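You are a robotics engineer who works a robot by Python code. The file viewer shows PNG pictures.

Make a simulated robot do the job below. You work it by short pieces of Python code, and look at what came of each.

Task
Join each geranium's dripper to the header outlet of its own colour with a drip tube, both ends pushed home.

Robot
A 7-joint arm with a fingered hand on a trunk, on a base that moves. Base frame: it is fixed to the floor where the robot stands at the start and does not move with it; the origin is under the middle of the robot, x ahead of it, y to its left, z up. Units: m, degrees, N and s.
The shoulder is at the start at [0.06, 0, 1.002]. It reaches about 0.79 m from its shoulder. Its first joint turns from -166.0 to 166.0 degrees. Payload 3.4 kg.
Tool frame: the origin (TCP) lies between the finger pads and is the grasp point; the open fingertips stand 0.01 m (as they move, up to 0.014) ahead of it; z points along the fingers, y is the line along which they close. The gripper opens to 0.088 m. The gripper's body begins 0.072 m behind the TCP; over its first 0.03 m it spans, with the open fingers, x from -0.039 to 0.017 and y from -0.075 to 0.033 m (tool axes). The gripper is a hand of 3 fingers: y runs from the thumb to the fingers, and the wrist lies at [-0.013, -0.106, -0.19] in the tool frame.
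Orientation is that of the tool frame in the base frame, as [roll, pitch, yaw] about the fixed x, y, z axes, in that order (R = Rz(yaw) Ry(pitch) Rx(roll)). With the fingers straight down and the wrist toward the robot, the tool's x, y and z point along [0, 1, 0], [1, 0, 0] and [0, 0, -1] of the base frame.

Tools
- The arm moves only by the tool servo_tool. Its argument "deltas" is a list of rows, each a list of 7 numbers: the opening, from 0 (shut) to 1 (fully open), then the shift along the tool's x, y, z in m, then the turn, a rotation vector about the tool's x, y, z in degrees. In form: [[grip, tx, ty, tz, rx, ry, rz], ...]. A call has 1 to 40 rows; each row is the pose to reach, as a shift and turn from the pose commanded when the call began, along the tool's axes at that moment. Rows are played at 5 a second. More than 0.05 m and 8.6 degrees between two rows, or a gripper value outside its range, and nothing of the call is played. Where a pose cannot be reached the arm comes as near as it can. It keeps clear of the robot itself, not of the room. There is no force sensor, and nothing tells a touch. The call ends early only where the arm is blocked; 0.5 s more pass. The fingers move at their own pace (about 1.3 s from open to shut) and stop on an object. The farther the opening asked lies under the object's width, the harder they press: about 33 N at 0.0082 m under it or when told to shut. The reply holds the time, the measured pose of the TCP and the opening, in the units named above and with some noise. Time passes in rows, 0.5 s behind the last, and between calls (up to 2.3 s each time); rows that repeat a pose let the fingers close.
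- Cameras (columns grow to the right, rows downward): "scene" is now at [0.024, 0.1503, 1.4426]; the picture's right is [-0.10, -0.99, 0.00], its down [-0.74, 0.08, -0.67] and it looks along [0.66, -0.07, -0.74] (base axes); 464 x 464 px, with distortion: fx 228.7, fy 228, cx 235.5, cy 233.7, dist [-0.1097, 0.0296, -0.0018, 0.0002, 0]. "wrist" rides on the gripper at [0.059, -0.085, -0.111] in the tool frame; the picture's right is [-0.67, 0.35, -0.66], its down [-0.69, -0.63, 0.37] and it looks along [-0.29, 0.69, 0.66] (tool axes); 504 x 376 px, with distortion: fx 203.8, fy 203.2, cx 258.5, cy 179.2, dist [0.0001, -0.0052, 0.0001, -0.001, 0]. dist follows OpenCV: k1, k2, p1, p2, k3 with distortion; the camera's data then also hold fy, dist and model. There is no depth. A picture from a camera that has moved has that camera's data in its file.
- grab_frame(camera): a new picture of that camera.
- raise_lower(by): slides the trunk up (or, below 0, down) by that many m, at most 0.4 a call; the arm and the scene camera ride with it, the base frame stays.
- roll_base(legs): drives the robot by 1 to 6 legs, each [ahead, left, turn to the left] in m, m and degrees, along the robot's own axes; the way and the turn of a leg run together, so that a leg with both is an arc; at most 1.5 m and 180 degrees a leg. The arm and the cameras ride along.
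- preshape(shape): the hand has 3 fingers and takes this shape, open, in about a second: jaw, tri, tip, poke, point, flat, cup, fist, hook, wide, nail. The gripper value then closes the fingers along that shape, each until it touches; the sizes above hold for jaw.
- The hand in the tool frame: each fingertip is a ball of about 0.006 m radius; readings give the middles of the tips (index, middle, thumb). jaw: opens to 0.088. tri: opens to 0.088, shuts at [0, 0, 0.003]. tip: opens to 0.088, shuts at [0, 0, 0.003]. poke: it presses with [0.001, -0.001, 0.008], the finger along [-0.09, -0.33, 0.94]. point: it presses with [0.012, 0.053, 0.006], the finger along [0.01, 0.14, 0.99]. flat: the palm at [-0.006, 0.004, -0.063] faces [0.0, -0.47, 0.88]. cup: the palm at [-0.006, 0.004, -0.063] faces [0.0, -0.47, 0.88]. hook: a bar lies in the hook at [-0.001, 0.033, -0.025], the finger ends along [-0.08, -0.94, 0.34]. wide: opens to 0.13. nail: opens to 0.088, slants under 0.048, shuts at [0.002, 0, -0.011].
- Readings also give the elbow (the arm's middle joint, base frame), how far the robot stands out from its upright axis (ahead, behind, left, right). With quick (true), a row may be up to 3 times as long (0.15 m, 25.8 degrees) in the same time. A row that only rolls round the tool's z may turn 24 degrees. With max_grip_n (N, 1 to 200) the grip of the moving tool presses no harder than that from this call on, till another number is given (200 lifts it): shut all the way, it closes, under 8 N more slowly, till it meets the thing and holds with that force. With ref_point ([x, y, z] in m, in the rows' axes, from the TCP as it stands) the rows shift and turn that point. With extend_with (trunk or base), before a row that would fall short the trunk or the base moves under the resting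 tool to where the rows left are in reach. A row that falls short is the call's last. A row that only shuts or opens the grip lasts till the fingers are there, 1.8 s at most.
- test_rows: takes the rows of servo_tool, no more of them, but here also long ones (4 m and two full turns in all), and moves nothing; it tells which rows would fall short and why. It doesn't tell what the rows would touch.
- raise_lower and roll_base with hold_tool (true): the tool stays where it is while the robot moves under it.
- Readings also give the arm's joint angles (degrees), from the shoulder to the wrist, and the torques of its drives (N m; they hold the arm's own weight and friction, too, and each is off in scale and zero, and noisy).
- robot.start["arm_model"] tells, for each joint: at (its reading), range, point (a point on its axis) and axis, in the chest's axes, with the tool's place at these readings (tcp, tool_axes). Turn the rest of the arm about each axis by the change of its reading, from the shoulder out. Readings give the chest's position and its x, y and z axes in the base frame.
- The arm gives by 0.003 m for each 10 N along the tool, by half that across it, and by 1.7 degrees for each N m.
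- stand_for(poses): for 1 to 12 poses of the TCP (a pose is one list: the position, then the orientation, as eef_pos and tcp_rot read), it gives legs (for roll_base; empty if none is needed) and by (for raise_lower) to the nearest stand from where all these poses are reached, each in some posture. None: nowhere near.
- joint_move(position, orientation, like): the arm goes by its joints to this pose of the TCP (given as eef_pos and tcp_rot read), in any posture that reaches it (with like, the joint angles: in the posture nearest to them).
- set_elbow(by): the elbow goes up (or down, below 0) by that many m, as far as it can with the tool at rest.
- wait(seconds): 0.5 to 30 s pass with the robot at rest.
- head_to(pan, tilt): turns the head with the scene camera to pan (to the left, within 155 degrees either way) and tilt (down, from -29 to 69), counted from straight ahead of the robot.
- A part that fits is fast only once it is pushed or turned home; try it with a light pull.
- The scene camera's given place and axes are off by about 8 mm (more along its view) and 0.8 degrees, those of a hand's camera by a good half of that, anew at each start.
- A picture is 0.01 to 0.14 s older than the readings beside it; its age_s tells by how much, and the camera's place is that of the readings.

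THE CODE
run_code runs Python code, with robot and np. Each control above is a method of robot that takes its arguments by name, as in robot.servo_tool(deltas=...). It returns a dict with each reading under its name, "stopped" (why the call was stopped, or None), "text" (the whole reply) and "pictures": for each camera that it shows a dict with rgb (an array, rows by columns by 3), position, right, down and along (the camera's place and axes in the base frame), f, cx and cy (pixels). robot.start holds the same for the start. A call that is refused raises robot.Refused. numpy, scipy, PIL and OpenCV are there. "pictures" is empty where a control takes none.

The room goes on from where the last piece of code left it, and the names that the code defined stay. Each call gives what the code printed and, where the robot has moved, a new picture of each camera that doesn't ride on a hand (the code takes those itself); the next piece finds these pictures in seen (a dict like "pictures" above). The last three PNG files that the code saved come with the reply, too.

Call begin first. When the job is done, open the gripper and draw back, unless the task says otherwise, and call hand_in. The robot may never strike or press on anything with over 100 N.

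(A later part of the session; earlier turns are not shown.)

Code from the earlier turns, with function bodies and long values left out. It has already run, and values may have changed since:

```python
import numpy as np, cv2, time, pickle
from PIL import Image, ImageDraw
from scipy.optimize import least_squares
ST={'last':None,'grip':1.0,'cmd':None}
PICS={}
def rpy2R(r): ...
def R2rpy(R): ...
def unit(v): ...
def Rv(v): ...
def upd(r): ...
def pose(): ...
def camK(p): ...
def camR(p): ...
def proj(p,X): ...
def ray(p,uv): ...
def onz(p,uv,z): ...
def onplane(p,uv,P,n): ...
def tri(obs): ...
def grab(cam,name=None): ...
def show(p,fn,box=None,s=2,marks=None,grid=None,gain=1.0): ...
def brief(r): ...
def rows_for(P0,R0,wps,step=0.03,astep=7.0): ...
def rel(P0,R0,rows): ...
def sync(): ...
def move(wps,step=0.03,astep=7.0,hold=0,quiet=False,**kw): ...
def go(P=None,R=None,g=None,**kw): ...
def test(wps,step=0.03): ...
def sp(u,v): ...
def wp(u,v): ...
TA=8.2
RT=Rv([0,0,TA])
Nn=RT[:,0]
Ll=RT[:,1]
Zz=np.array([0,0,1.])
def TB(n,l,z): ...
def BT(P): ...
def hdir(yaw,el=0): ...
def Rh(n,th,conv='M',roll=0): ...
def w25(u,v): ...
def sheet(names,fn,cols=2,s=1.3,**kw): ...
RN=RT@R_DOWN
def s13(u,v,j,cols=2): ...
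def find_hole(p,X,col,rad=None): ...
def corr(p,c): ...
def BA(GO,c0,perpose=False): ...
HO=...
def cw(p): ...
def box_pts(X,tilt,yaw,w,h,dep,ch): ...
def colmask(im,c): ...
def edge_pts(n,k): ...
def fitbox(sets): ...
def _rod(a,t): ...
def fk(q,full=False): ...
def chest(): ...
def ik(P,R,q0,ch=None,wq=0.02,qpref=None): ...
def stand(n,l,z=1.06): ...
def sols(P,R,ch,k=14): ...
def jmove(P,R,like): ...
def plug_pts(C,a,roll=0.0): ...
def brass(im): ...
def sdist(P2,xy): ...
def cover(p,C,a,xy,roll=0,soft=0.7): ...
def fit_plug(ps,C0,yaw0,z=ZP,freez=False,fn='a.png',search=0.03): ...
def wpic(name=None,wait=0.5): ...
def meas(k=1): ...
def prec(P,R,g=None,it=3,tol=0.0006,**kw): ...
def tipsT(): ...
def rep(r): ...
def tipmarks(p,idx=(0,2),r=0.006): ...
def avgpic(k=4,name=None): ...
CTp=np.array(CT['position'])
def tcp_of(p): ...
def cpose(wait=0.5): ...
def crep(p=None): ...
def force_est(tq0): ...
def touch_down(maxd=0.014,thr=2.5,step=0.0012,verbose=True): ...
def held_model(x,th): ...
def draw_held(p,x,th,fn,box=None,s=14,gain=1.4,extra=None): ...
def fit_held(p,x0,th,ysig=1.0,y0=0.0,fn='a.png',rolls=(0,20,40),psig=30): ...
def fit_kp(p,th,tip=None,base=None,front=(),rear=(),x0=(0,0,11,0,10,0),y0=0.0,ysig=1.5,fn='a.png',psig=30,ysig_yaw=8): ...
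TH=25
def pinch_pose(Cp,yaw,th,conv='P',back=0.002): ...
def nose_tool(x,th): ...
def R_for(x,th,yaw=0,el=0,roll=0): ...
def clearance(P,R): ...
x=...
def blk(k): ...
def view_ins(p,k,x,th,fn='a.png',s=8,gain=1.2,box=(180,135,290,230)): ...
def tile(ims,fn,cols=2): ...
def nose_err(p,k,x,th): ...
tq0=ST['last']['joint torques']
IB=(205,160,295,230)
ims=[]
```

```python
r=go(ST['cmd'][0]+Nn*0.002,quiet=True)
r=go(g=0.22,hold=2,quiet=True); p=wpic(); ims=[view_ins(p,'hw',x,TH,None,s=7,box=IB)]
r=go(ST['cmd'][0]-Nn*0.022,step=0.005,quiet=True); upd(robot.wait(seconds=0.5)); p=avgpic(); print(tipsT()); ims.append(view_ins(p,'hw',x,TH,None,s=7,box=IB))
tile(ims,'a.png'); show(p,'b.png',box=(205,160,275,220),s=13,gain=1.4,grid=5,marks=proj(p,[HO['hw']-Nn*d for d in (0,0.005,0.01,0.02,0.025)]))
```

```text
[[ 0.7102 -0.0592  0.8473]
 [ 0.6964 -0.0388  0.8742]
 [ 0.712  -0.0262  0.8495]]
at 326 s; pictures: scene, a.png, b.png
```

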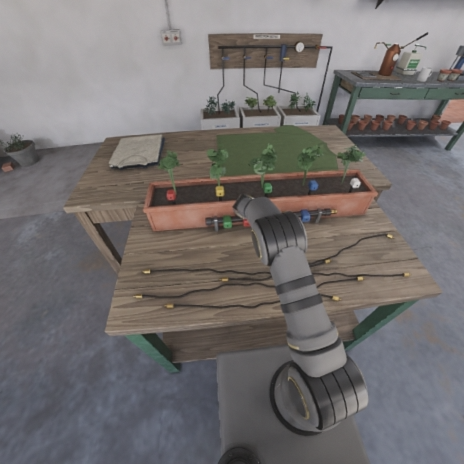

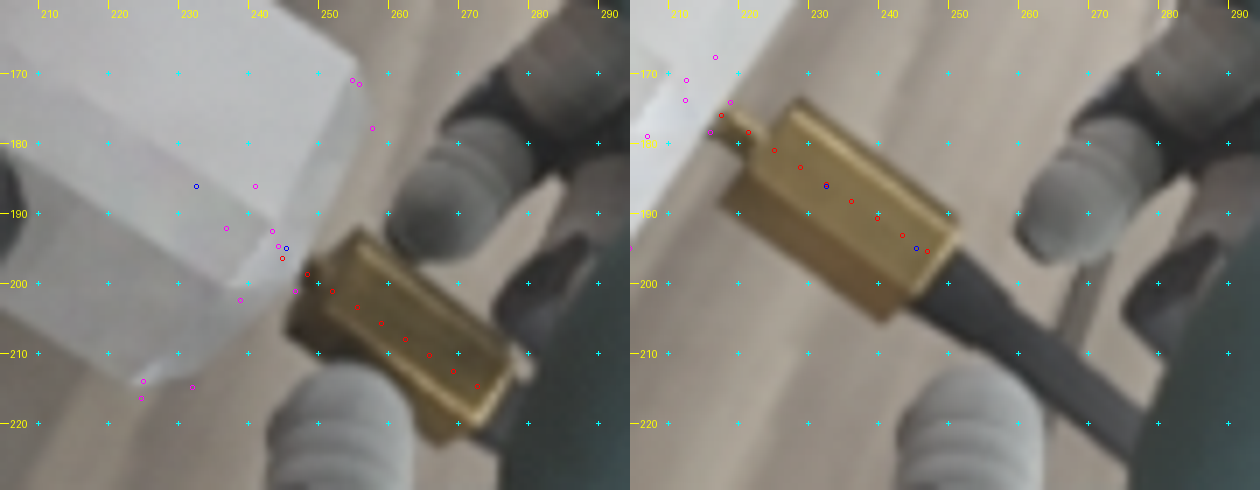

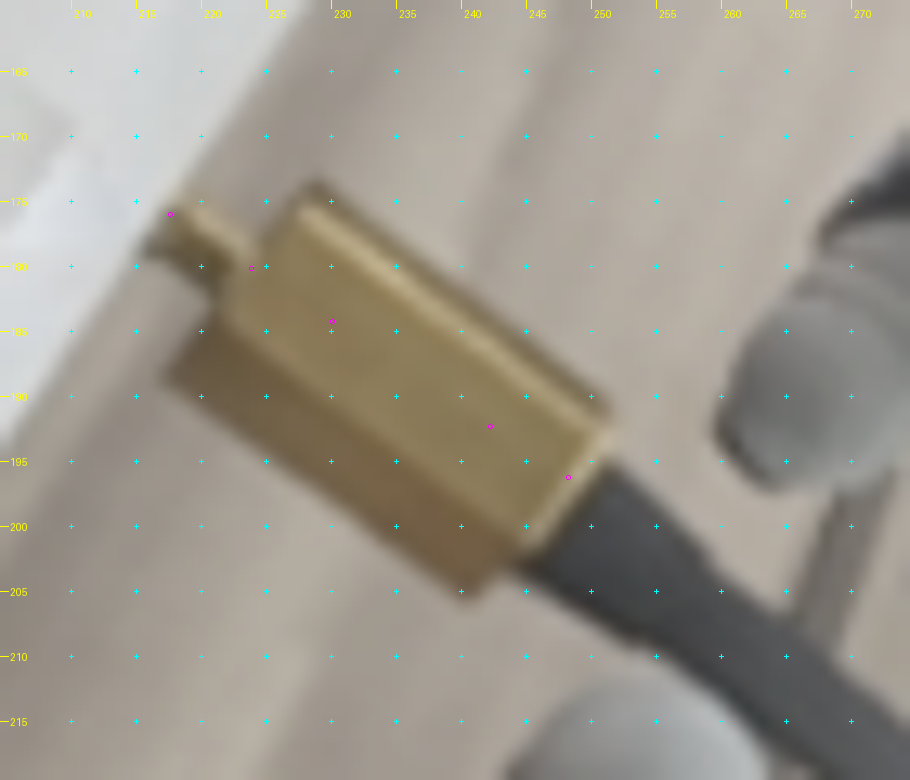

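```python
r=go(ST['cmd'][0]+Nn*0.003,quiet=True,hold=1); upd(robot.wait(seconds=0.5)); tq0=ST['last']['joint torques']
r=go(g=0.0,hold=5,quiet=True,max_grip_n=12); p=wpic(); print(np.round(force_est(tq0),1),ST['last']['fingertips'][::2],r['width']); ims=[view_ins(p,'hw',x,TH,None,s=5,box=IB)]
for j in range(5):
    r=go(ST['cmd'][0]+Nn*0.0025,step=0.002,quiet=True); p=wpic(); F=force_est(tq0); print(nose_err(p,'hw',x,TH),np.round(F,1),ST['last']['fingertips'][::2],r['width']); ims.append(view_ins(p,'hw',x,TH,None,s=5,box=IB))
    if F[0]<-20: break
tile(ims,'a.png',cols=3)
```

```text
[-1.9  0.   0.2] [[0.0035, 0.0052, -0.01], [0.0016, -0.0098, -0.0118]] 0.0017
[-10.2  -0.3  -0.5] [-5.8 -0.2  0.2] [[0.0035, 0.0052, -0.01], [0.0016, -0.0098, -0.0118]] 0.0017
[-7.9 -1.5 -0.7] [-10.6  -0.4  -0.2] [[0.0035, 0.0052, -0.01], [0.0004, -0.0091, -0.0126]] 0.0016
[-5.9 -1.4 -0.1] [-13.   -1.   -1.2] [[0.0035, 0.0052, -0.01], [-0.0008, -0.009, -0.0127]] 0.0017
[-4.9 -0.6 -1. ] [-18.4  -1.6  -1.3] [[0.0035, 0.0052, -0.01], [-0.0008, -0.009, -0.0127]] 0.0016
[-4.3 -1.9 -0.9] [-22.9  -1.3  -1.2] [[0.0035, 0.0052, -0.01], [-0.0008, -0.009, -0.0127]] 0.0016
at 336 s; pictures: scene, a.png
```

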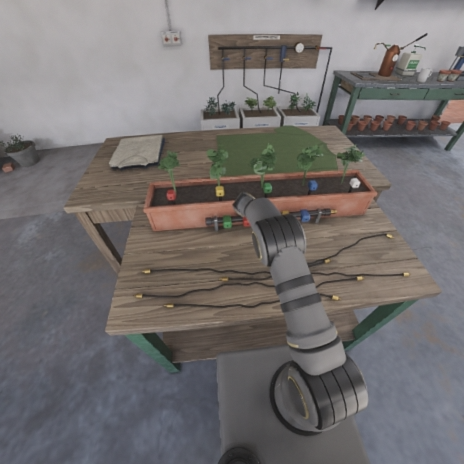

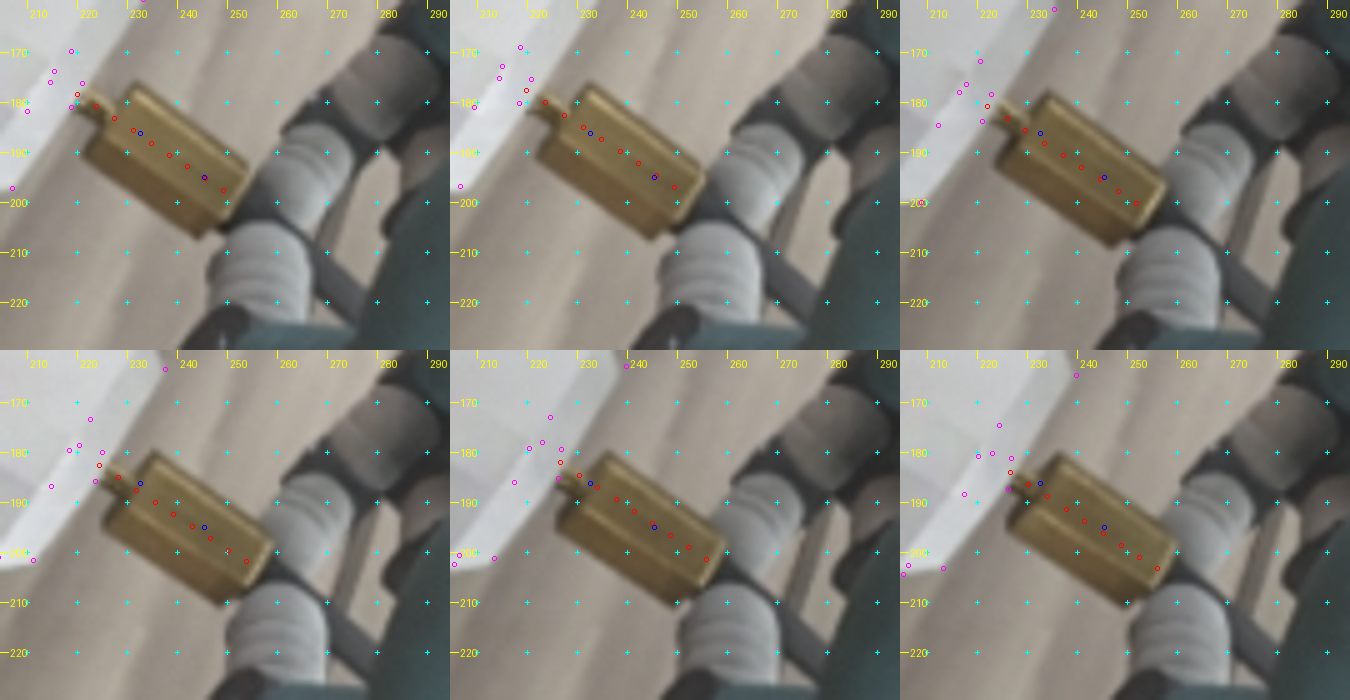

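```python
ims=[]
GB=(215,170,275,220)
for j in range(4):
    r=go(ST['cmd'][0]+Nn*0.002,step=0.002,quiet=True); p=wpic(); F=force_est(tq0); print(nose_err(p,'hw',x,TH),np.round(F,1),ST['last']['fingertips'][::2],r['width']); ims.append(show(p,None,box=GB,s=10,gain=1.4,grid=10))
    if F[0]<-36: break
tile(ims,'a.png',cols=2)
```

```text
[-4.7 -1.8 -0.3] [-29.9  -1.9  -3.3] [[0.0025, 0.0065, -0.0096], [-0.0008, -0.009, -0.0127]] 0.0016
[-4.6 -2.  -0.2] [-37.7  -0.9  -5.5] [[0.0025, 0.0065, -0.0096], [-0.0005, -0.0084, -0.012]] 0.0016
at 338 s; pictures: scene, a.png
```

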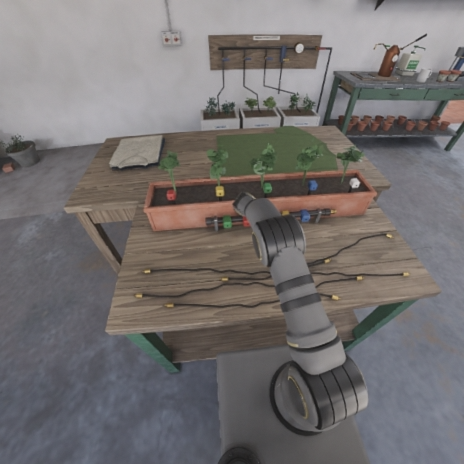

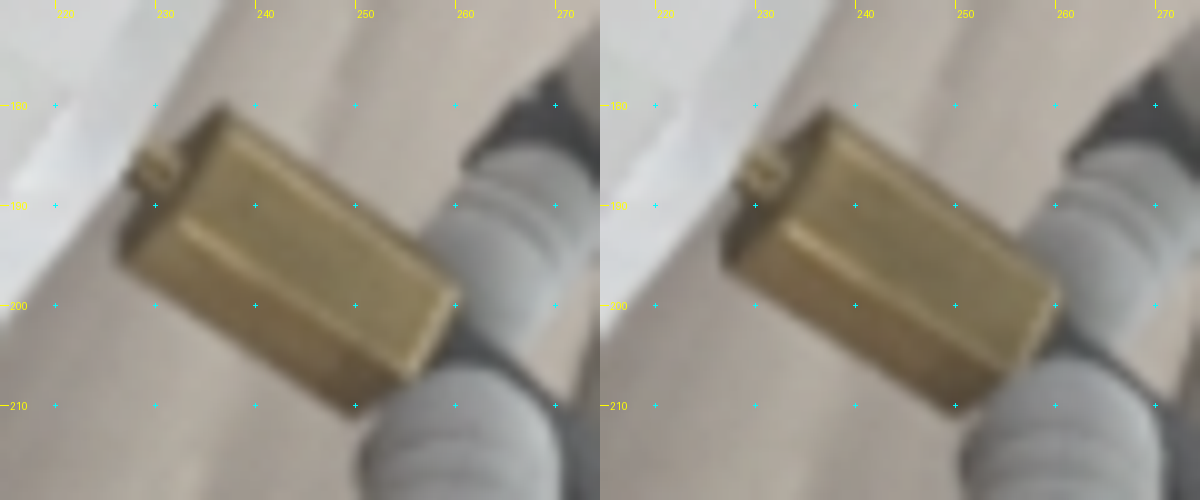

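```python
r=go(ST['cmd'][0]-Nn*0.013,step=0.003,quiet=True); print(force_est(tq0))
r=go(g=0.3,hold=2,quiet=True); upd(robot.wait(seconds=0.5)); pa=avgpic(3)
Pc=ST['cmd'][0].copy(); Rc=ST['cmd'][1].copy()
r=go(Pc+TB(-0.005,0,0.03),step=0.006,quiet=True)
# side view: roll the hand about the socket axis so that the camera comes lower
R2=Rh(Nn,20,'P',-35); print(BT(R2@CTp)); R3=Rh(Nn,20,'P',35); print(BT(R3@CTp))
show(pa,'a.png',box=(205,160,275,220),s=13,gain=1.4,grid=5,marks=proj(pa,[HO['hw']-Nn*d for d in (0,0.005,0.01,0.02,0.025)]))
```

```text
[-0.4651 -1.5668  0.5533]
[0.015  0.1445 0.0516]
[0.015  0.0009 0.1535]
at 343 s; pictures: scene, a.png
```

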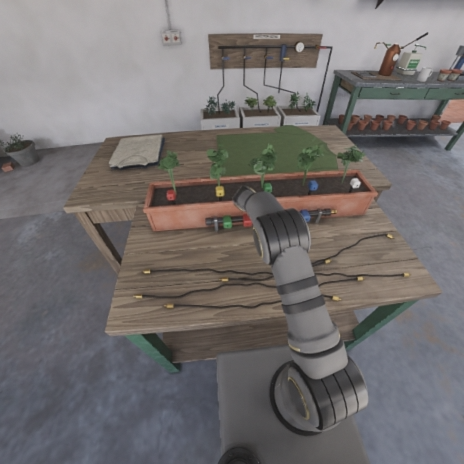

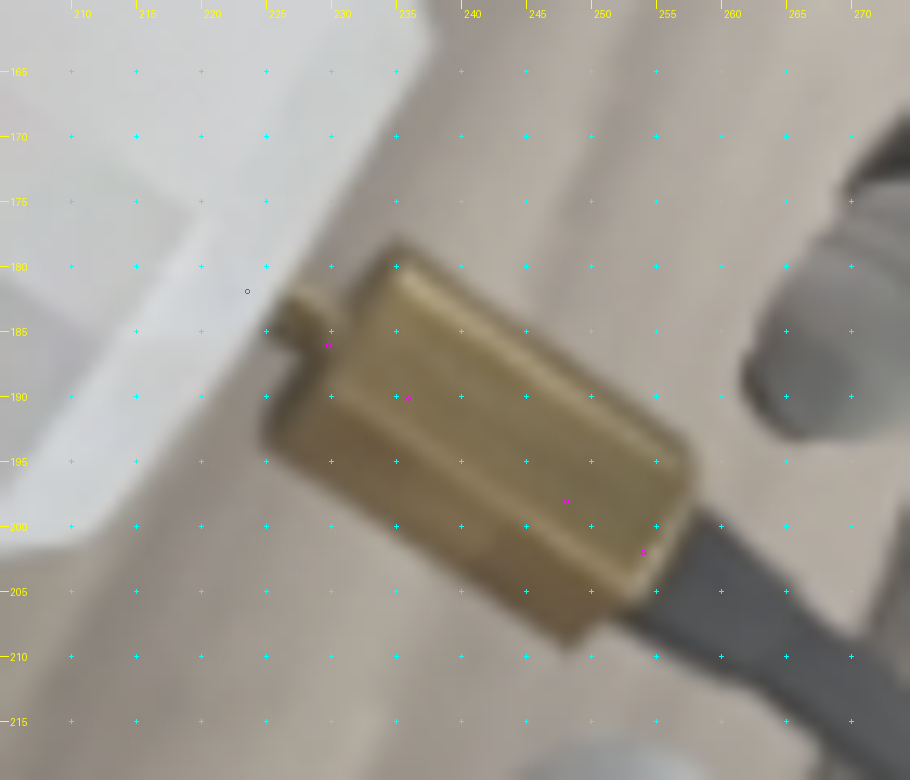

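```python
Hw=HO['hw']
views=[]
for R,off in [(Rh(Nn,20,'P',35),TB(-0.03,0.0,0.022)),(Rh(Nn,25,'P',-35),TB(-0.035,0.025,0.022))]:
    r=go(Hw+off+Zz*0.015,R,step=0.01,astep=5,quiet=True); r=go(Hw+off,R,step=0.01); clearance(*pose()); upd(robot.wait(seconds=0.5)); views.append(avgpic(4))
ims=[]
for p in views:
    u,v=proj(p,Hw-Nn*0.012)[0].astype(int)
    ims.append(show(p,None,box=(u-32,v-30,u+32,v+30),s=11,gain=1.4,grid=5,marks=proj(p,[Hw-Nn*d for d in (0,0.005,0.01,0.02,0.025)])))
tile(ims,'a.png')
```

```text
t 345.9 P [0.7132 0.0604 0.8746] rpy [-143.3, -16.2, -3.9] err mm [-1.1 -1.5  2.6] deg [ 0.   0.1 -0.3] w 0.0273 q [28.1, 47.9, 32.1, 81.0, 143.7, -44.2, -62.8]
{'cam': [0.73, -0.041, 1.028], 'wrist': [0.637, -0.055, 1.078], 'body': [0.701, -0.075, 0.956]}
t 350.9 P [0.706  0.0838 0.8721] rpy [142.3, -20.5, 23.3] err mm [ 0.2 -2.1  0.1] deg [ 0.1 -0.2  0.1] w 0.0273 q [-18.8, 62.2, 2.0, 74.4, 97.9, -80.1, -23.1]
{'cam': [0.714, 0.127, 0.925], 'wrist': [0.618, 0.164, 0.948], 'body': [0.69, 0.047, 0.93]}
at 351 s; pictures: scene, a.png
```

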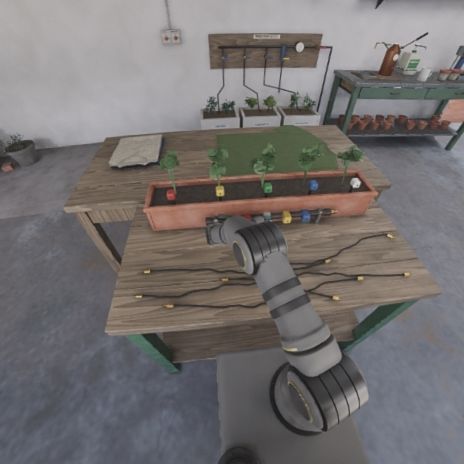

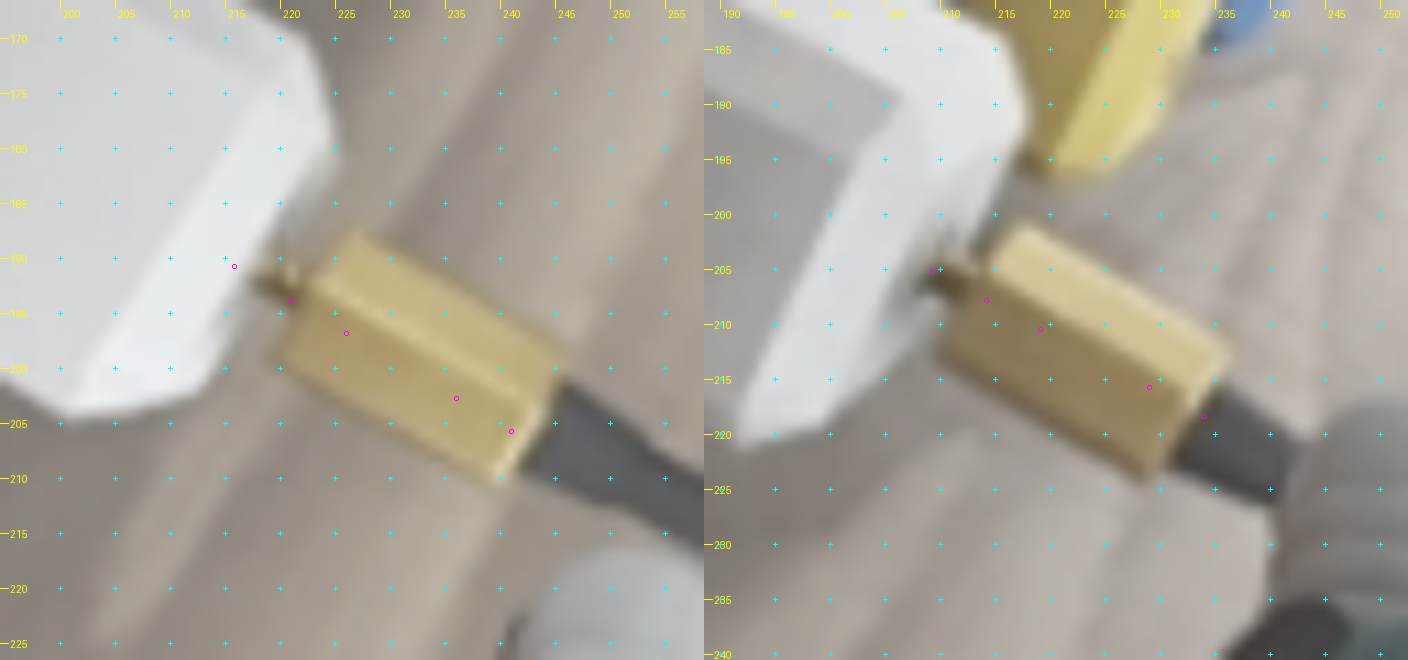

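```python
def pinchT():
    t=tipsT(); return (t[0]+t[2])/2
PINCH=np.array([0.003,-0.002,-0.0112])
Rb=Rh(Nn,20,'P'); Pb=Hw-Nn*0.0315-Zz*0.001-Rb@PINCH
r=go(Pb+Zz*0.03,Rb,step=0.01,astep=5,quiet=True); r=go(Pb,step=0.006,hold=1,quiet=True); upd(robot.wait(seconds=0.5)); tq0=ST['last']['joint torques']; print(pinchT())
r=go(g=0.0,hold=5,quiet=True,max_grip_n=12); p=wpic(); print(np.round(force_est(tq0),1),r['width'])
GB=(215,170,275,220); ims=[show(p,None,box=GB,s=7,gain=1.4,grid=10)]
r=go(Pb+Nn*0.009,step=0.002,quiet=True); p=wpic(); print(np.round(force_est(tq0),1)); ims.append(show(p,None,box=GB,s=7,gain=1.4,grid=10))
P0=ST['cmd'][0].copy()
for dl,dz in [(0,-0.003),(0.003,0),(0,0.003),(-0.003,0)]:
    r=go(P0+TB(0.001,dl,dz),step=0.001,quiet=True); p=wpic(); print(dl,dz,np.round(force_est(tq0),1)); ims.append(show(p,None,box=GB,s=7,gain=1.4,grid=10))
r=go(P0,step=0.001,quiet=True)
tile(ims,'a.png',cols=3)
```

```text
[ 0.7129 -0.0444  0.85  ]
[-1.6 -0.7  0.2] 0.001
[-18.9  -1.2  -1.6]
0 -0.003 [-19.7  -0.8   2.1]
0.003 0 [-16.   -3.5  -1.1]
0 0.003 [-13.7  -1.7  -2.2]
-0.003 0 [-10.1   0.5   0.8]
at 369 s; pictures: scene, a.png
```

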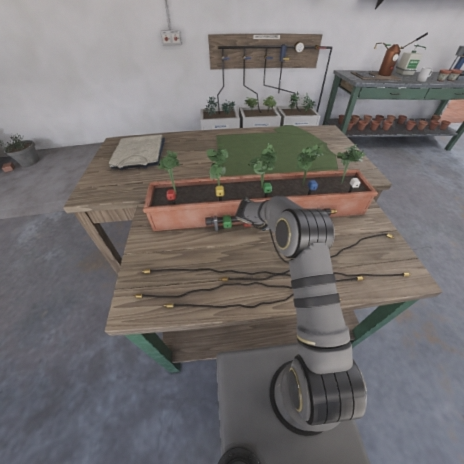

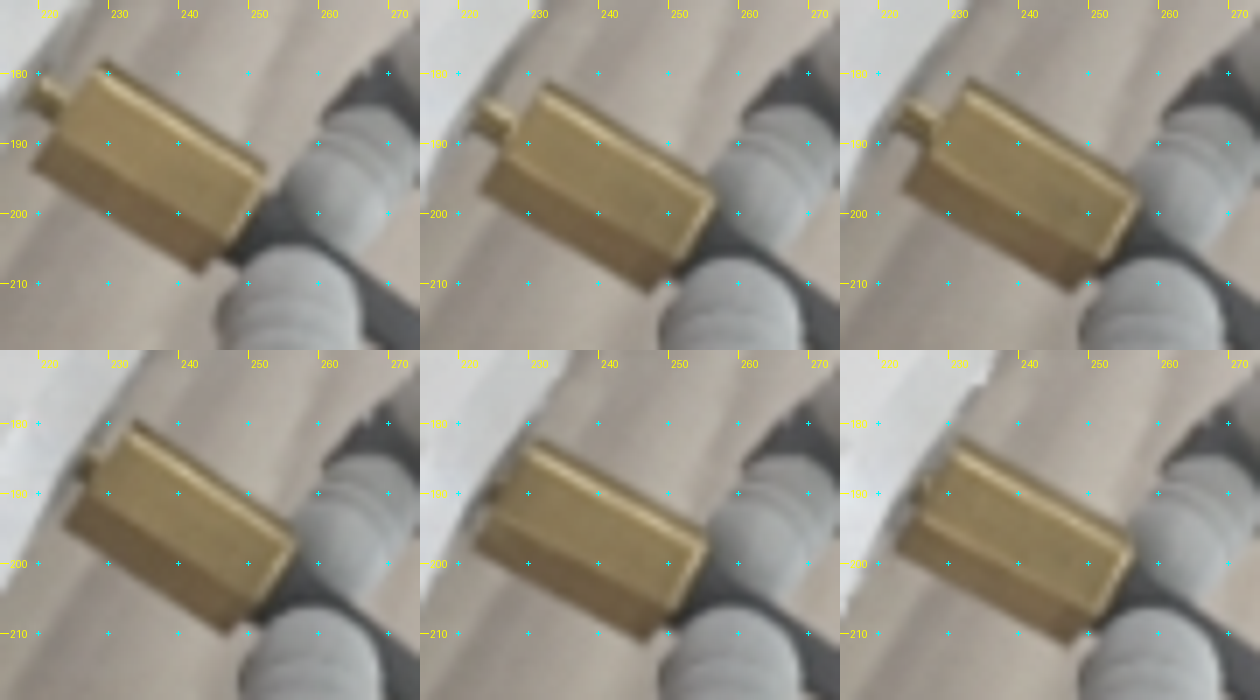

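```python
ims=[]
def circle(P0,rad=0.0025,n=8,adv=0.0,turns=1):
    R=ST['cmd'][1]; w=[]
    for j in range(n*turns):
        a=2*np.pi*j/n; w.append((P0+TB(adv*(j+1)/(n*turns),rad*np.sin(a),-rad*np.cos(a)),R,0.0))
    w.append((P0+Nn*adv,R,0.0))
    return move(w,step=0.0015,quiet=True)
for adv in (0.004,0.002,0.002):
    r=circle(ST['cmd'][0].copy(),adv=adv); p=wpic(); print(np.round(force_est(tq0),1),r['fingertips'][::2]); ims.append(show(p,None,box=GB,s=7,gain=1.4,grid=10))
tile(ims,'a.png',cols=3)
```

```text
[-20.6   0.2   0.9] [[0.0033, 0.0044, -0.0111], [0.0002, -0.0097, -0.0121]]
[-28.9  -1.   -1.3] [[0.003, 0.0058, -0.0104], [0.0002, -0.0097, -0.0121]]
[-32.7  -0.3  -1.5] [[0.003, 0.0058, -0.0104], [0.0002, -0.0097, -0.0121]]
at 382 s; pictures: scene, a.png
```

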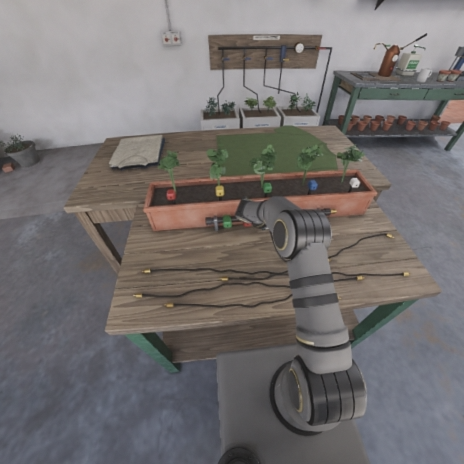

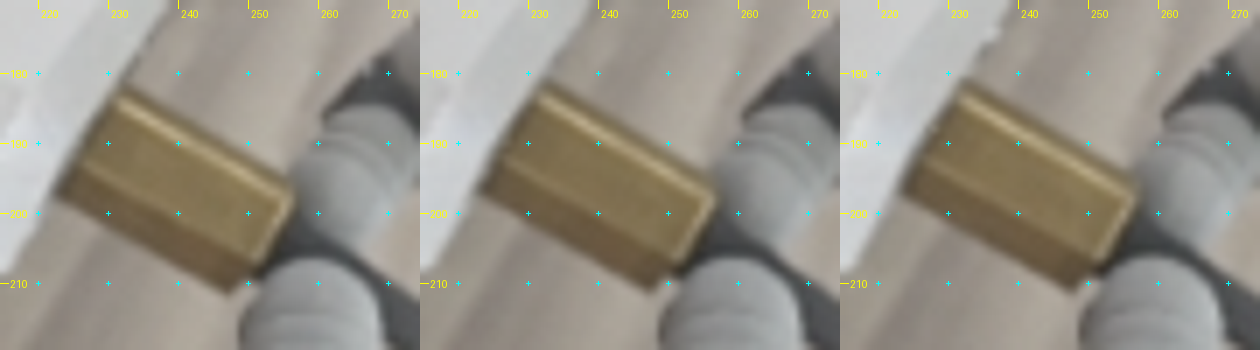

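```python
ims=[]
r=go(ST['cmd'][0]-Nn*0.011,step=0.003,quiet=True); p=wpic(); print(np.round(force_est(tq0),1)); ims.append(show(p,None,box=GB,s=7,gain=1.4,grid=10))
r=go(ST['cmd'][0]-Nn*0.005,step=0.002,quiet=True); p=wpic(); print(np.round(force_est(tq0),1)); ims.append(show(p,None,box=GB,s=7,gain=1.4,grid=10))
r=go(ST['cmd'][0]+Nn*0.002,step=0.002,quiet=True)
r=go(g=0.3,hold=2,quiet=True); p=wpic(); ims.append(show(p,None,box=GB,s=7,gain=1.4,grid=10))
tile(ims,'a.png',cols=3)
r=go(ST['cmd'][0]+Zz*0.04,step=0.008,quiet=True)
r=move([(TB(0.62,0.0,0.97),Rh(hdir(30),20,'P'),0.3),(TB(0.55,0.2,1.0),Rh(hdir(90),20,'P'),0.3)]); print(r['text'])
show(wpic(),'b.png')
```

```text
[-1.  -1.4  3.7]
[ 9.1 -1.5  3. ]
t 392.9 P [0.5168 0.2761 1.0012] rpy [179.7, -20.1, 98.2] err mm [ 0.9 -0.3  1.2] deg [ 0.1 -0.3 -0.1] w 0.0272 q [61.4, 32.8, 97.1, 125.0, 106.0, -33.0, -92.5]
t: 392.9
eef_pos: [0.5168, 0.2761, 1.0012]
tcp_rot: [179.7, -20.1, 98.2]
width: 0.0272
shape: nail
fingertips: [[0.0012, 0.0189, -0.0115], [-0.0073, -0.0032, -0.0401], [0.0009, -0.0203, -0.0109]]
joint angles: [61.4, 32.8, 97.1, 125.0, 106.0, -33.0, -92.5]
joint torques: [0.17, -3.35, 4.92, -6.18, -0.17, 0.22, -0.02]
elbow: [0.2713, -0.0678, 1.2828]
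joints allow a turn about the tool's z of: [320.0, -50.0]
trunk travel left (down, up): [-0.534, 0.056]
robot x, y, heading: [0.098, 0.0141, 8.1]
stands out: [0.501, 0.273, 0.266, 0.265]
chest position: [0.1011, 0.015, 1.0609]
chest axes: [[0.9902, 0.1395, 0.0004], [-0.1395, 0.9902, -0.0005], [-0.0005, 0.0005, 1.0]]
head pan, tilt: [-5.8, 48.1]
at 393 s; pictures: scene, a.png, b.png
```

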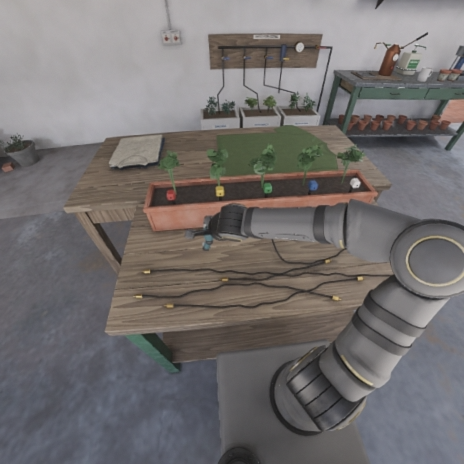

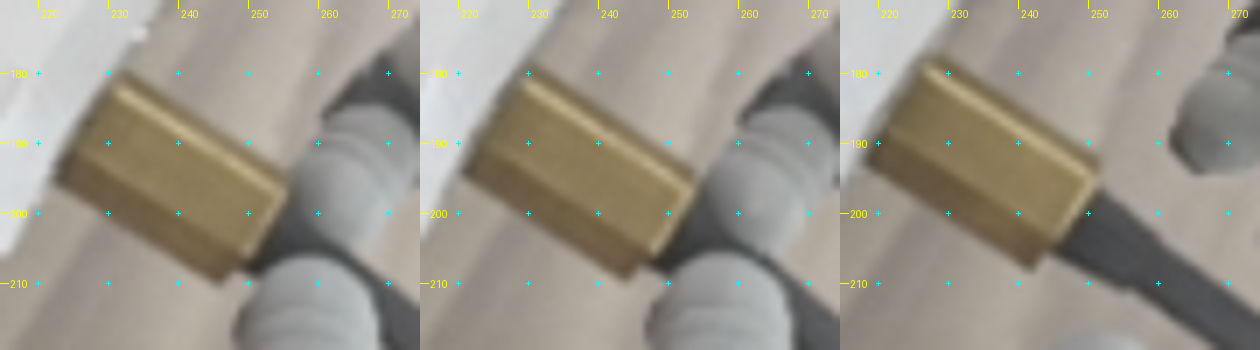

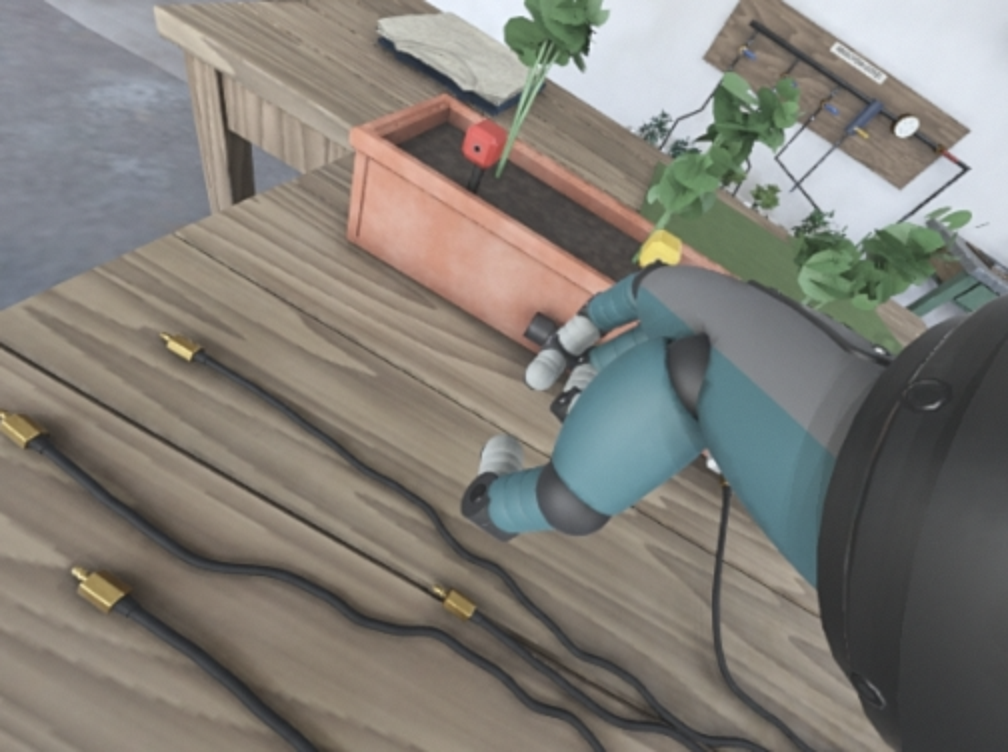

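```python
lib13=r'''
def topview(p,fn,z=0.803,nr=(0.34,0.84),lr=(0.58,-0.68),ppm=1100,gain=1.3,draw=True):
    W=int((lr[0]-lr[1])*ppm); H=int((nr[1]-nr[0])*ppm)
    ll=lr[0]-np.arange(W)/ppm; nn=nr[1]-np.arange(H)/ppm
    Lg,Ng=np.meshgrid(ll,nn); X=np.stack([Ng,Lg,np.full_like(Lg,z)],-1).reshape(-1,3)@RT.T
    Xc=(X-p['position'])@camR(p); ok=Xc[:,2]>0.03
    xn=Xc[:,0]/np.maximum(Xc[:,2],0.03); yn=Xc[:,1]/np.maximum(Xc[:,2],0.03); r2=xn*xn+yn*yn; k=p['dist']
    f=1+k[0]*r2+k[1]*r2*r2
    xd=xn*f+2*k[2]*xn*yn+k[3]*(r2+2*xn*xn); yd=yn*f+k[2]*(r2+2*yn*yn)+2*k[3]*xn*yn
    u=np.where(ok&(r2<3.5),xd*p['f']+p['cx'],-9).reshape(H,W).astype(np.float32); v=(yd*p['fy']+p['cy']).reshape(H,W).astype(np.float32)
    im=cv2.remap(p['rgb'],u,v,cv2.INTER_CUBIC); im=np.clip(255*(im/255.)**(1/gain),0,255).astype(np.uint8)
    I=Image.fromarray(im); d=ImageDraw.Draw(I)
    for l in np.arange(np.ceil(lr[1]*10),lr[0]*10)/10:
        a=(lr[0]-l)*ppm; d.text((a+2,2),'%.1f'%l,fill=(255,255,0))
        for n in np.arange(np.ceil(nr[0]*10),nr[1]*10)/10:
            b=(nr[1]-n)*ppm; d.line([(a-3,b),(a+3,b)],fill=(0,255,255)); d.line([(a,b-3),(a,b+3)],fill=(0,255,255)); d.text((2,b),'%.1f'%n,fill=(255,255,0))
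    if fn: I.save(fn)
    return I
def spic(k=3):
    ps=[grab('scene') for j in range(k)]; p=dict(ps[-1]); p['rgb']=np.mean([q['rgb'] for q in ps],0).round().astype(np.uint8)
    return corr(p,CS)
CS=np.zeros(6)
'''
open('lib13.py','w').write(lib13); exec(lib13)
# scene camera correction from the known holes
S=PICS['s2']; so=dict(hg=(556,409),hr=(635,394),hw=(714,381),hy=(790,371),hb=(863,360),dr=(317,314),dy=(512,283),dg=(702,256),db=(876,233),dw=(1039,211))
ex=[(TB(0.6002,-0.2098,0.8055),(922,487)),(TB(0.6422,0.0975,0.8055),(603,514))]
def rs(c):
    q=corr(S,c); return np.r_[np.concatenate([(proj(q,HO[k])[0]-sp(*v))/0.4 for k,v in so.items()]+[(proj(q,X)[0]-sp(*v))/0.4 for X,v in ex]),c[:3]/0.008,c[3:]/0.8]
s=least_squares(rs,np.zeros(6),x_scale=[.001]*3+[.1]*3); CS=s.x; print(CS,np.abs(s.fun[:-6]).max()*.4)
r=go(TB(0.50,0.1,1.05),RN,quiet=True)
r=go(TB(0.38,-0.33,1.08),RN); S=spic(); topview(S,'a.png')
```

```text
[-0.0013  0.0005  0.0012 -0.6327 -0.0265  0.3693] 0.8376526189002504
STOP None t: 398.1
eef_pos: [0.4331, -0.179, 1.0753]
tcp_rot: [179.7, -0.2, 98.1]
width: 0.0272
shape: nail
fingertips: [[0.0012, 0.0189, -0.0115], [-0.0073, -0.0032, -0.0401], [0.0009, -0.0203, -0.0109]]
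joint angles: [99.9, 110.2, 146.4, 119.1, 90.3, -111.7, -172.5]
joint torques: [0.23, -10.09, 5.22, 0.72, -0.08, 0.44, 0.06]
elbow: [0.1695, -0.2319, 1.0009]
out of reach, approached as far as the arm can: row 12 (row 12: joint 3, 7 at its end (1 is at the shoulder); short by 0.005 m and 0.0 degrees)
joints allow a turn about the tool's z of: [190.0, 0.0]
trunk travel left (down, up): [-0.534, 0.056]
robot x, y, heading: [0.0979, 0.0141, 8.1]
stands out: [0.356, 0.273, 0.266, 0.323]
chest position: [0.1008, 0.0137, 1.0608]
chest axes: [[0.9902, 0.1394, 0.0008], [-0.1394, 0.9902, 0.0002], [-0.0008, -0.0003, 1.0]]
head pan, tilt: [-5.8, 48.1]
t 398.1 P [ 0.4331 -0.179   1.0753] rpy [179.7, -0.2, 98.1] err mm [ 9.9 93.4 -4.7] deg [ 0.2 -0.3 -0.1] w 0.0272 q [99.9, 110.2, 146.4, 119.1, 90.3, -111.7, -172.5]
at 398 s; pictures: scene, a.png
```

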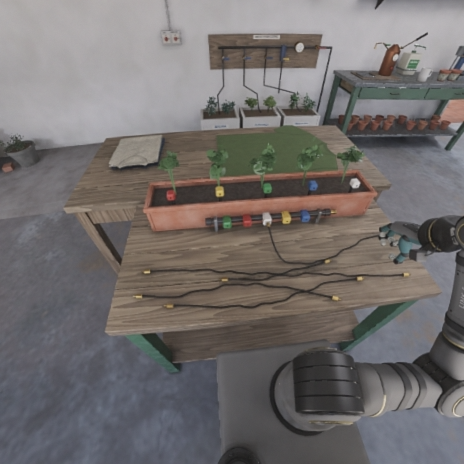

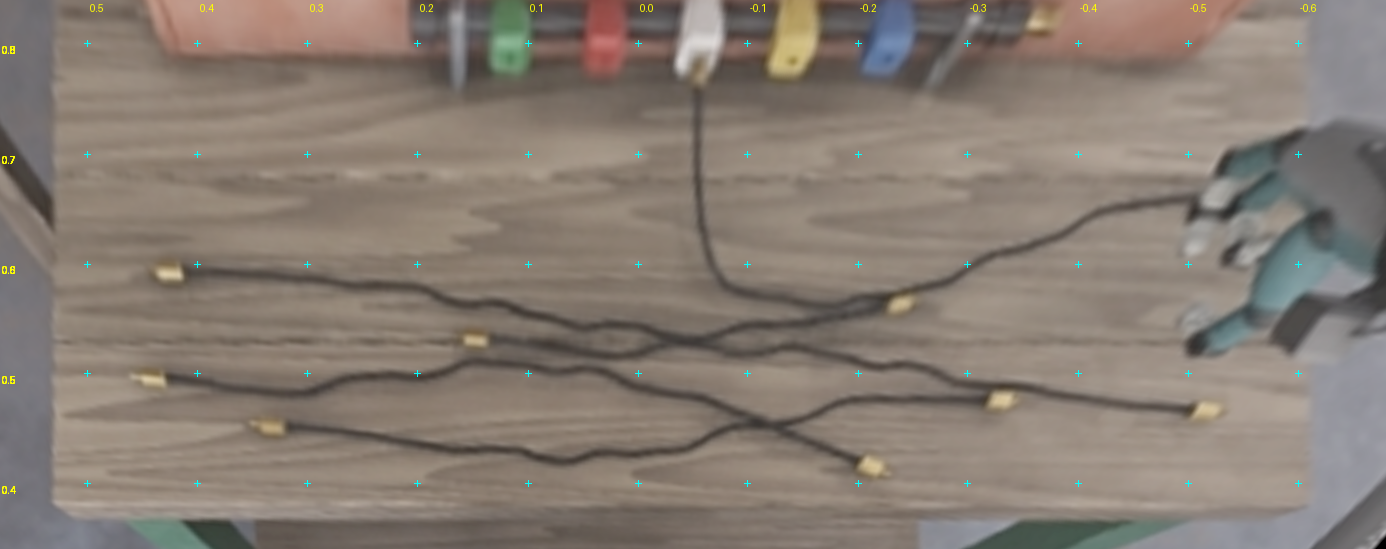

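```python
QL=[-10,25,-5,120,100,35,-85]
r=jmove(TB(0.48,0.05,1.02),Rh(Ll,25,'P'),QL)
r=go(TB(0.50,0.10,0.90),Rh(Ll,20,'P'),0.27); p=wpic(); show(p,'a.png'); topview(p,'b.png',nr=(0.38,0.66),lr=(0.42,-0.1),ppm=2200)
```

```text
ik [ 16. -23.   5. 143.  54.  36. -41.] 0.0012105536861527404
{'t': 404.3, 'eef_pos': [0.4663, 0.1187, 1.0201], 'tcp_rot': [179.9, -25.0, 98.2], 'width': 0.0272, 'stopped': None, 'joint angles': [15.0, -23.0, 3.5, 143.3, 53.3, 36.1, -41.0]}
err [-1.7  0.7  0.1] [ 0.  -0.1 -0. ]
t 406.1 P [0.4803 0.1715 0.899 ] rpy [-179.9, -19.9, 98.3] err mm [-0.3  1.2 -1. ] deg [-0.1  0.1  0.1] w 0.024 q [-0.3, 1.6, 5.7, 146.6, 122.8, 14.4, -106.8]
at 407 s; pictures: scene, a.png, b.png
```

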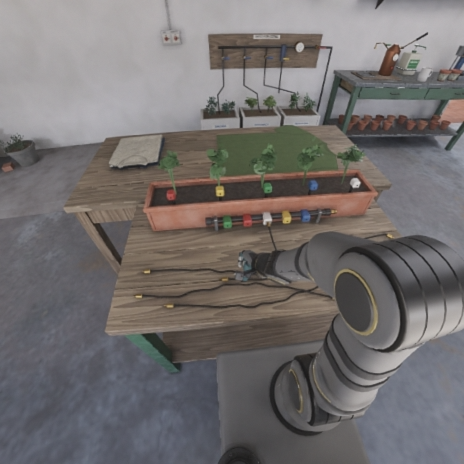

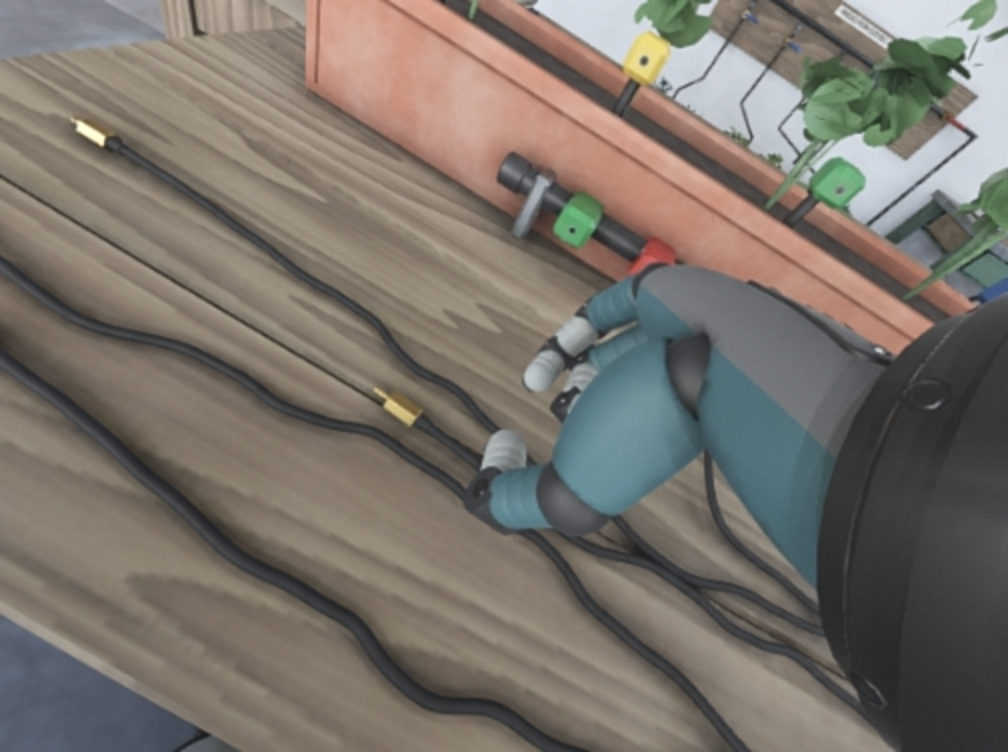

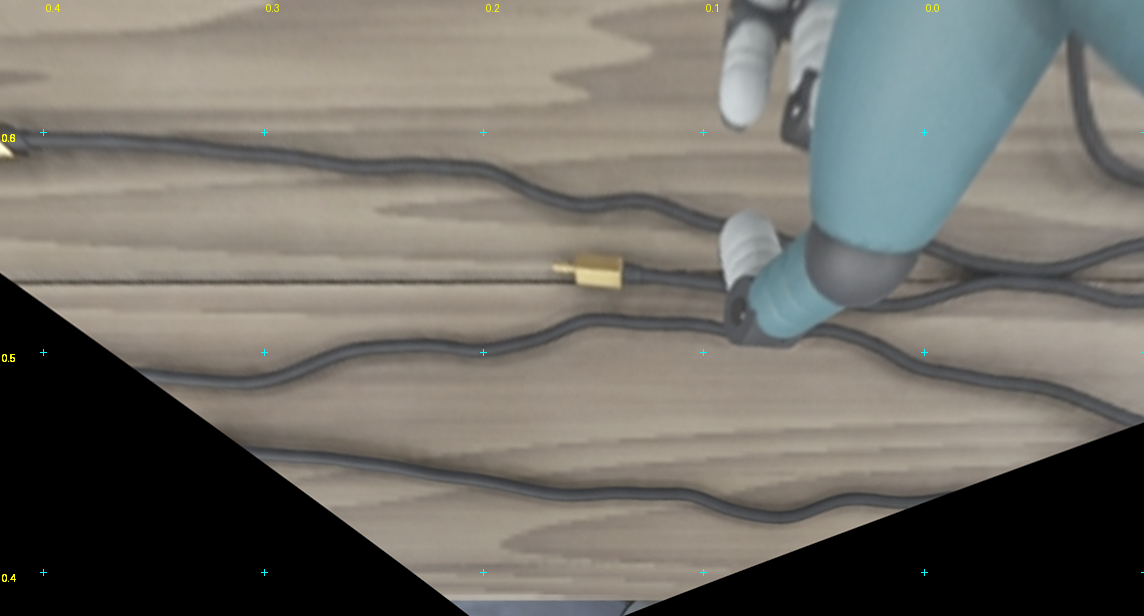

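```python
lib14=r'''
def base_T():
    x,y,h=ST['last']['robot x, y, heading']; return BT([x,y,0])[:2],h-TA
def base_to(n,l,hold=False):
    b,h=base_T(); d=Rv([0,0,-h])@np.array([n-b[0],l-b[1],0])
    kw=dict(hold_tool=True) if hold else {}
    r=upd(robot.roll_base(legs=[[float(d[0]),float(d[1]),float(-h)]],**kw)); upd(robot.wait(seconds=0.5))
    print('base',base_T(),r['stopped'],'q',ST['last']['joint angles'])
    if 'short' in r['text'] or 'bump' in r['text']: print(r['text'])
    resync(); return r
def resync():
    p=wpic(wait=0); P1,R1=tcp_of(p); P2,R2=pose(); ST['cmd']=((P1+P2)/2,R2)
def holecheck(p,ks=None):
    for k in ks or HO:
        f=find_hole(p,HO[k],k[1])
        if f is not None and f[1]>0.35:
            d=(HO[k]-p['position'])@p['along']; print(k,np.round((f[0]-proj(p,HO[k])[0])*d/p['f']*1000,1),end='; ')
    print()
'''
open('lib14.py','w').write(lib14); exec(lib14)
holecheck(p)
base_to(0.10,-0.17,hold=True); p=wpic(); holecheck(p)
Ct=TB(0.503,0.235,0.8055); Pg,Rg=pinch_pose(Ct,90,15,back=0)
r=go(Pg+Zz*0.03,Rg,0.22); r=go(Pg,step=0.006,hold=1,quiet=True); ps=[wpic()]; rep(ST['last'])
r=go(g=0.0,hold=8,quiet=True,max_grip_n=5); ps.append(wpic()); rep(ST['last'])
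r=go(ST['cmd'][0]+TB(-0.04,0,0.003),step=0.008,quiet=True); ps.append(wpic()); rep(ST['last'])
r=go(g=0.22,hold=2,quiet=True)
r=go(ST['cmd'][0]+Zz*0.05,step=0.01,quiet=True)
r=go(TB(0.52,0.10,0.86),Rh(Ll,25,'P'),0.27); p=wpic(); ps.append(p)
sheet(ps,'a.png',s=1.3); topview(p,'b.png',nr=(0.38,0.66),lr=(0.42,-0.1),ppm=2200)
```

```text
hg [-0.   1.2]; hr [-0.8 -5.9]; dg [-1.1  1.2]; dy [-0.3  1.4]; 
base (array([ 0.1057, -0.0515]), -0.1999999999999993) None q [-10.5, 3.3, 7.9, 144.5, 156.4, 9.7, -130.5]
t: 408.5
eef_pos: [0.4801, 0.17, 0.9]
tcp_rot: [-180.0, -20.1, 98.2]
width: 0.024
shape: nail
fingertips: [[0.0024, 0.0176, -0.0117], [-0.0077, -0.0025, -0.0389], [0.0007, -0.0187, -0.0115]]
joint angles: [-10.5, 3.3, 7.9, 144.5, 156.5, 9.6, -130.6]
joint torques: [0.31, -6.24, 0.14, -4.72, 0.07, 0.52, 0.0]
elbow: [0.2135, -0.0114, 1.316]
trunk travel left (down, up): [-0.534, 0.056]
robot x, y, heading: [0.112, -0.0361, 8.0]
stands out: [0.449, 0.274, 0.281, 0.281]
chest position: [0.1091, -0.0382, 1.0598]
chest axes: [[0.9902, 0.1395, 0.0006], [-0.1395, 0.9902, -0.0008], [-0.0007, 0.0007, 1.0]]
head pan, tilt: [-5.8, 48.1]
cut short: leg 1
hg [-0.6  1.3]; hr [-1.1 -5.3]; dg [-2.1  1.1]; dy [-1.   1.8]; 
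t 411.6 P [0.4655 0.3046 0.8239] rpy [-179.8, -15.0, 98.0] err mm [ 0.3 -0.8 -0.5] deg [-0.   0.2 -0.1] w 0.0194 q [-83.7, 39.1, -42.1, 123.8, 163.5, 8.7, -101.7]
[504.  235.9 794.4] [503.8 237.5 795. ] [[519.9, 237.0, 806.1], [487.5, 236.4, 807.3]] [[2.5, 16.1, -10.9], [2.1, -16.3, -12.1]] 0.0195 [-8.84, -1.8]
[504.  235.9 794.4] [503.8 237.1 795.1] [[508.4, 237.5, 805.5], [493.8, 236.0, 808.2]] [[3.1, 4.6, -9.9], [2.3, -10.0, -12.9]] 0.0009 [-9.04, -2.17]
[464.  235.9 797.4] [464.8 235.8 797.1] [[469.4, 236.2, 807.4], [454.2, 234.5, 809.1]] [[3.1, 4.6, -9.9], [1.8, -10.6, -11.9]] 0.0001 [-9.22, -2.1]
t 423.3 P [0.4992 0.1743 0.8584] rpy [-179.9, -24.8, 98.1] err mm [-1.2  1.2 -1.6] deg [-0.2  0.1 -0.1] w 0.0232 q [-80.0, 40.0, -66.5, 140.7, 130.6, 43.6, -81.2]
at 424 s; pictures: scene, a.png, b.png
```

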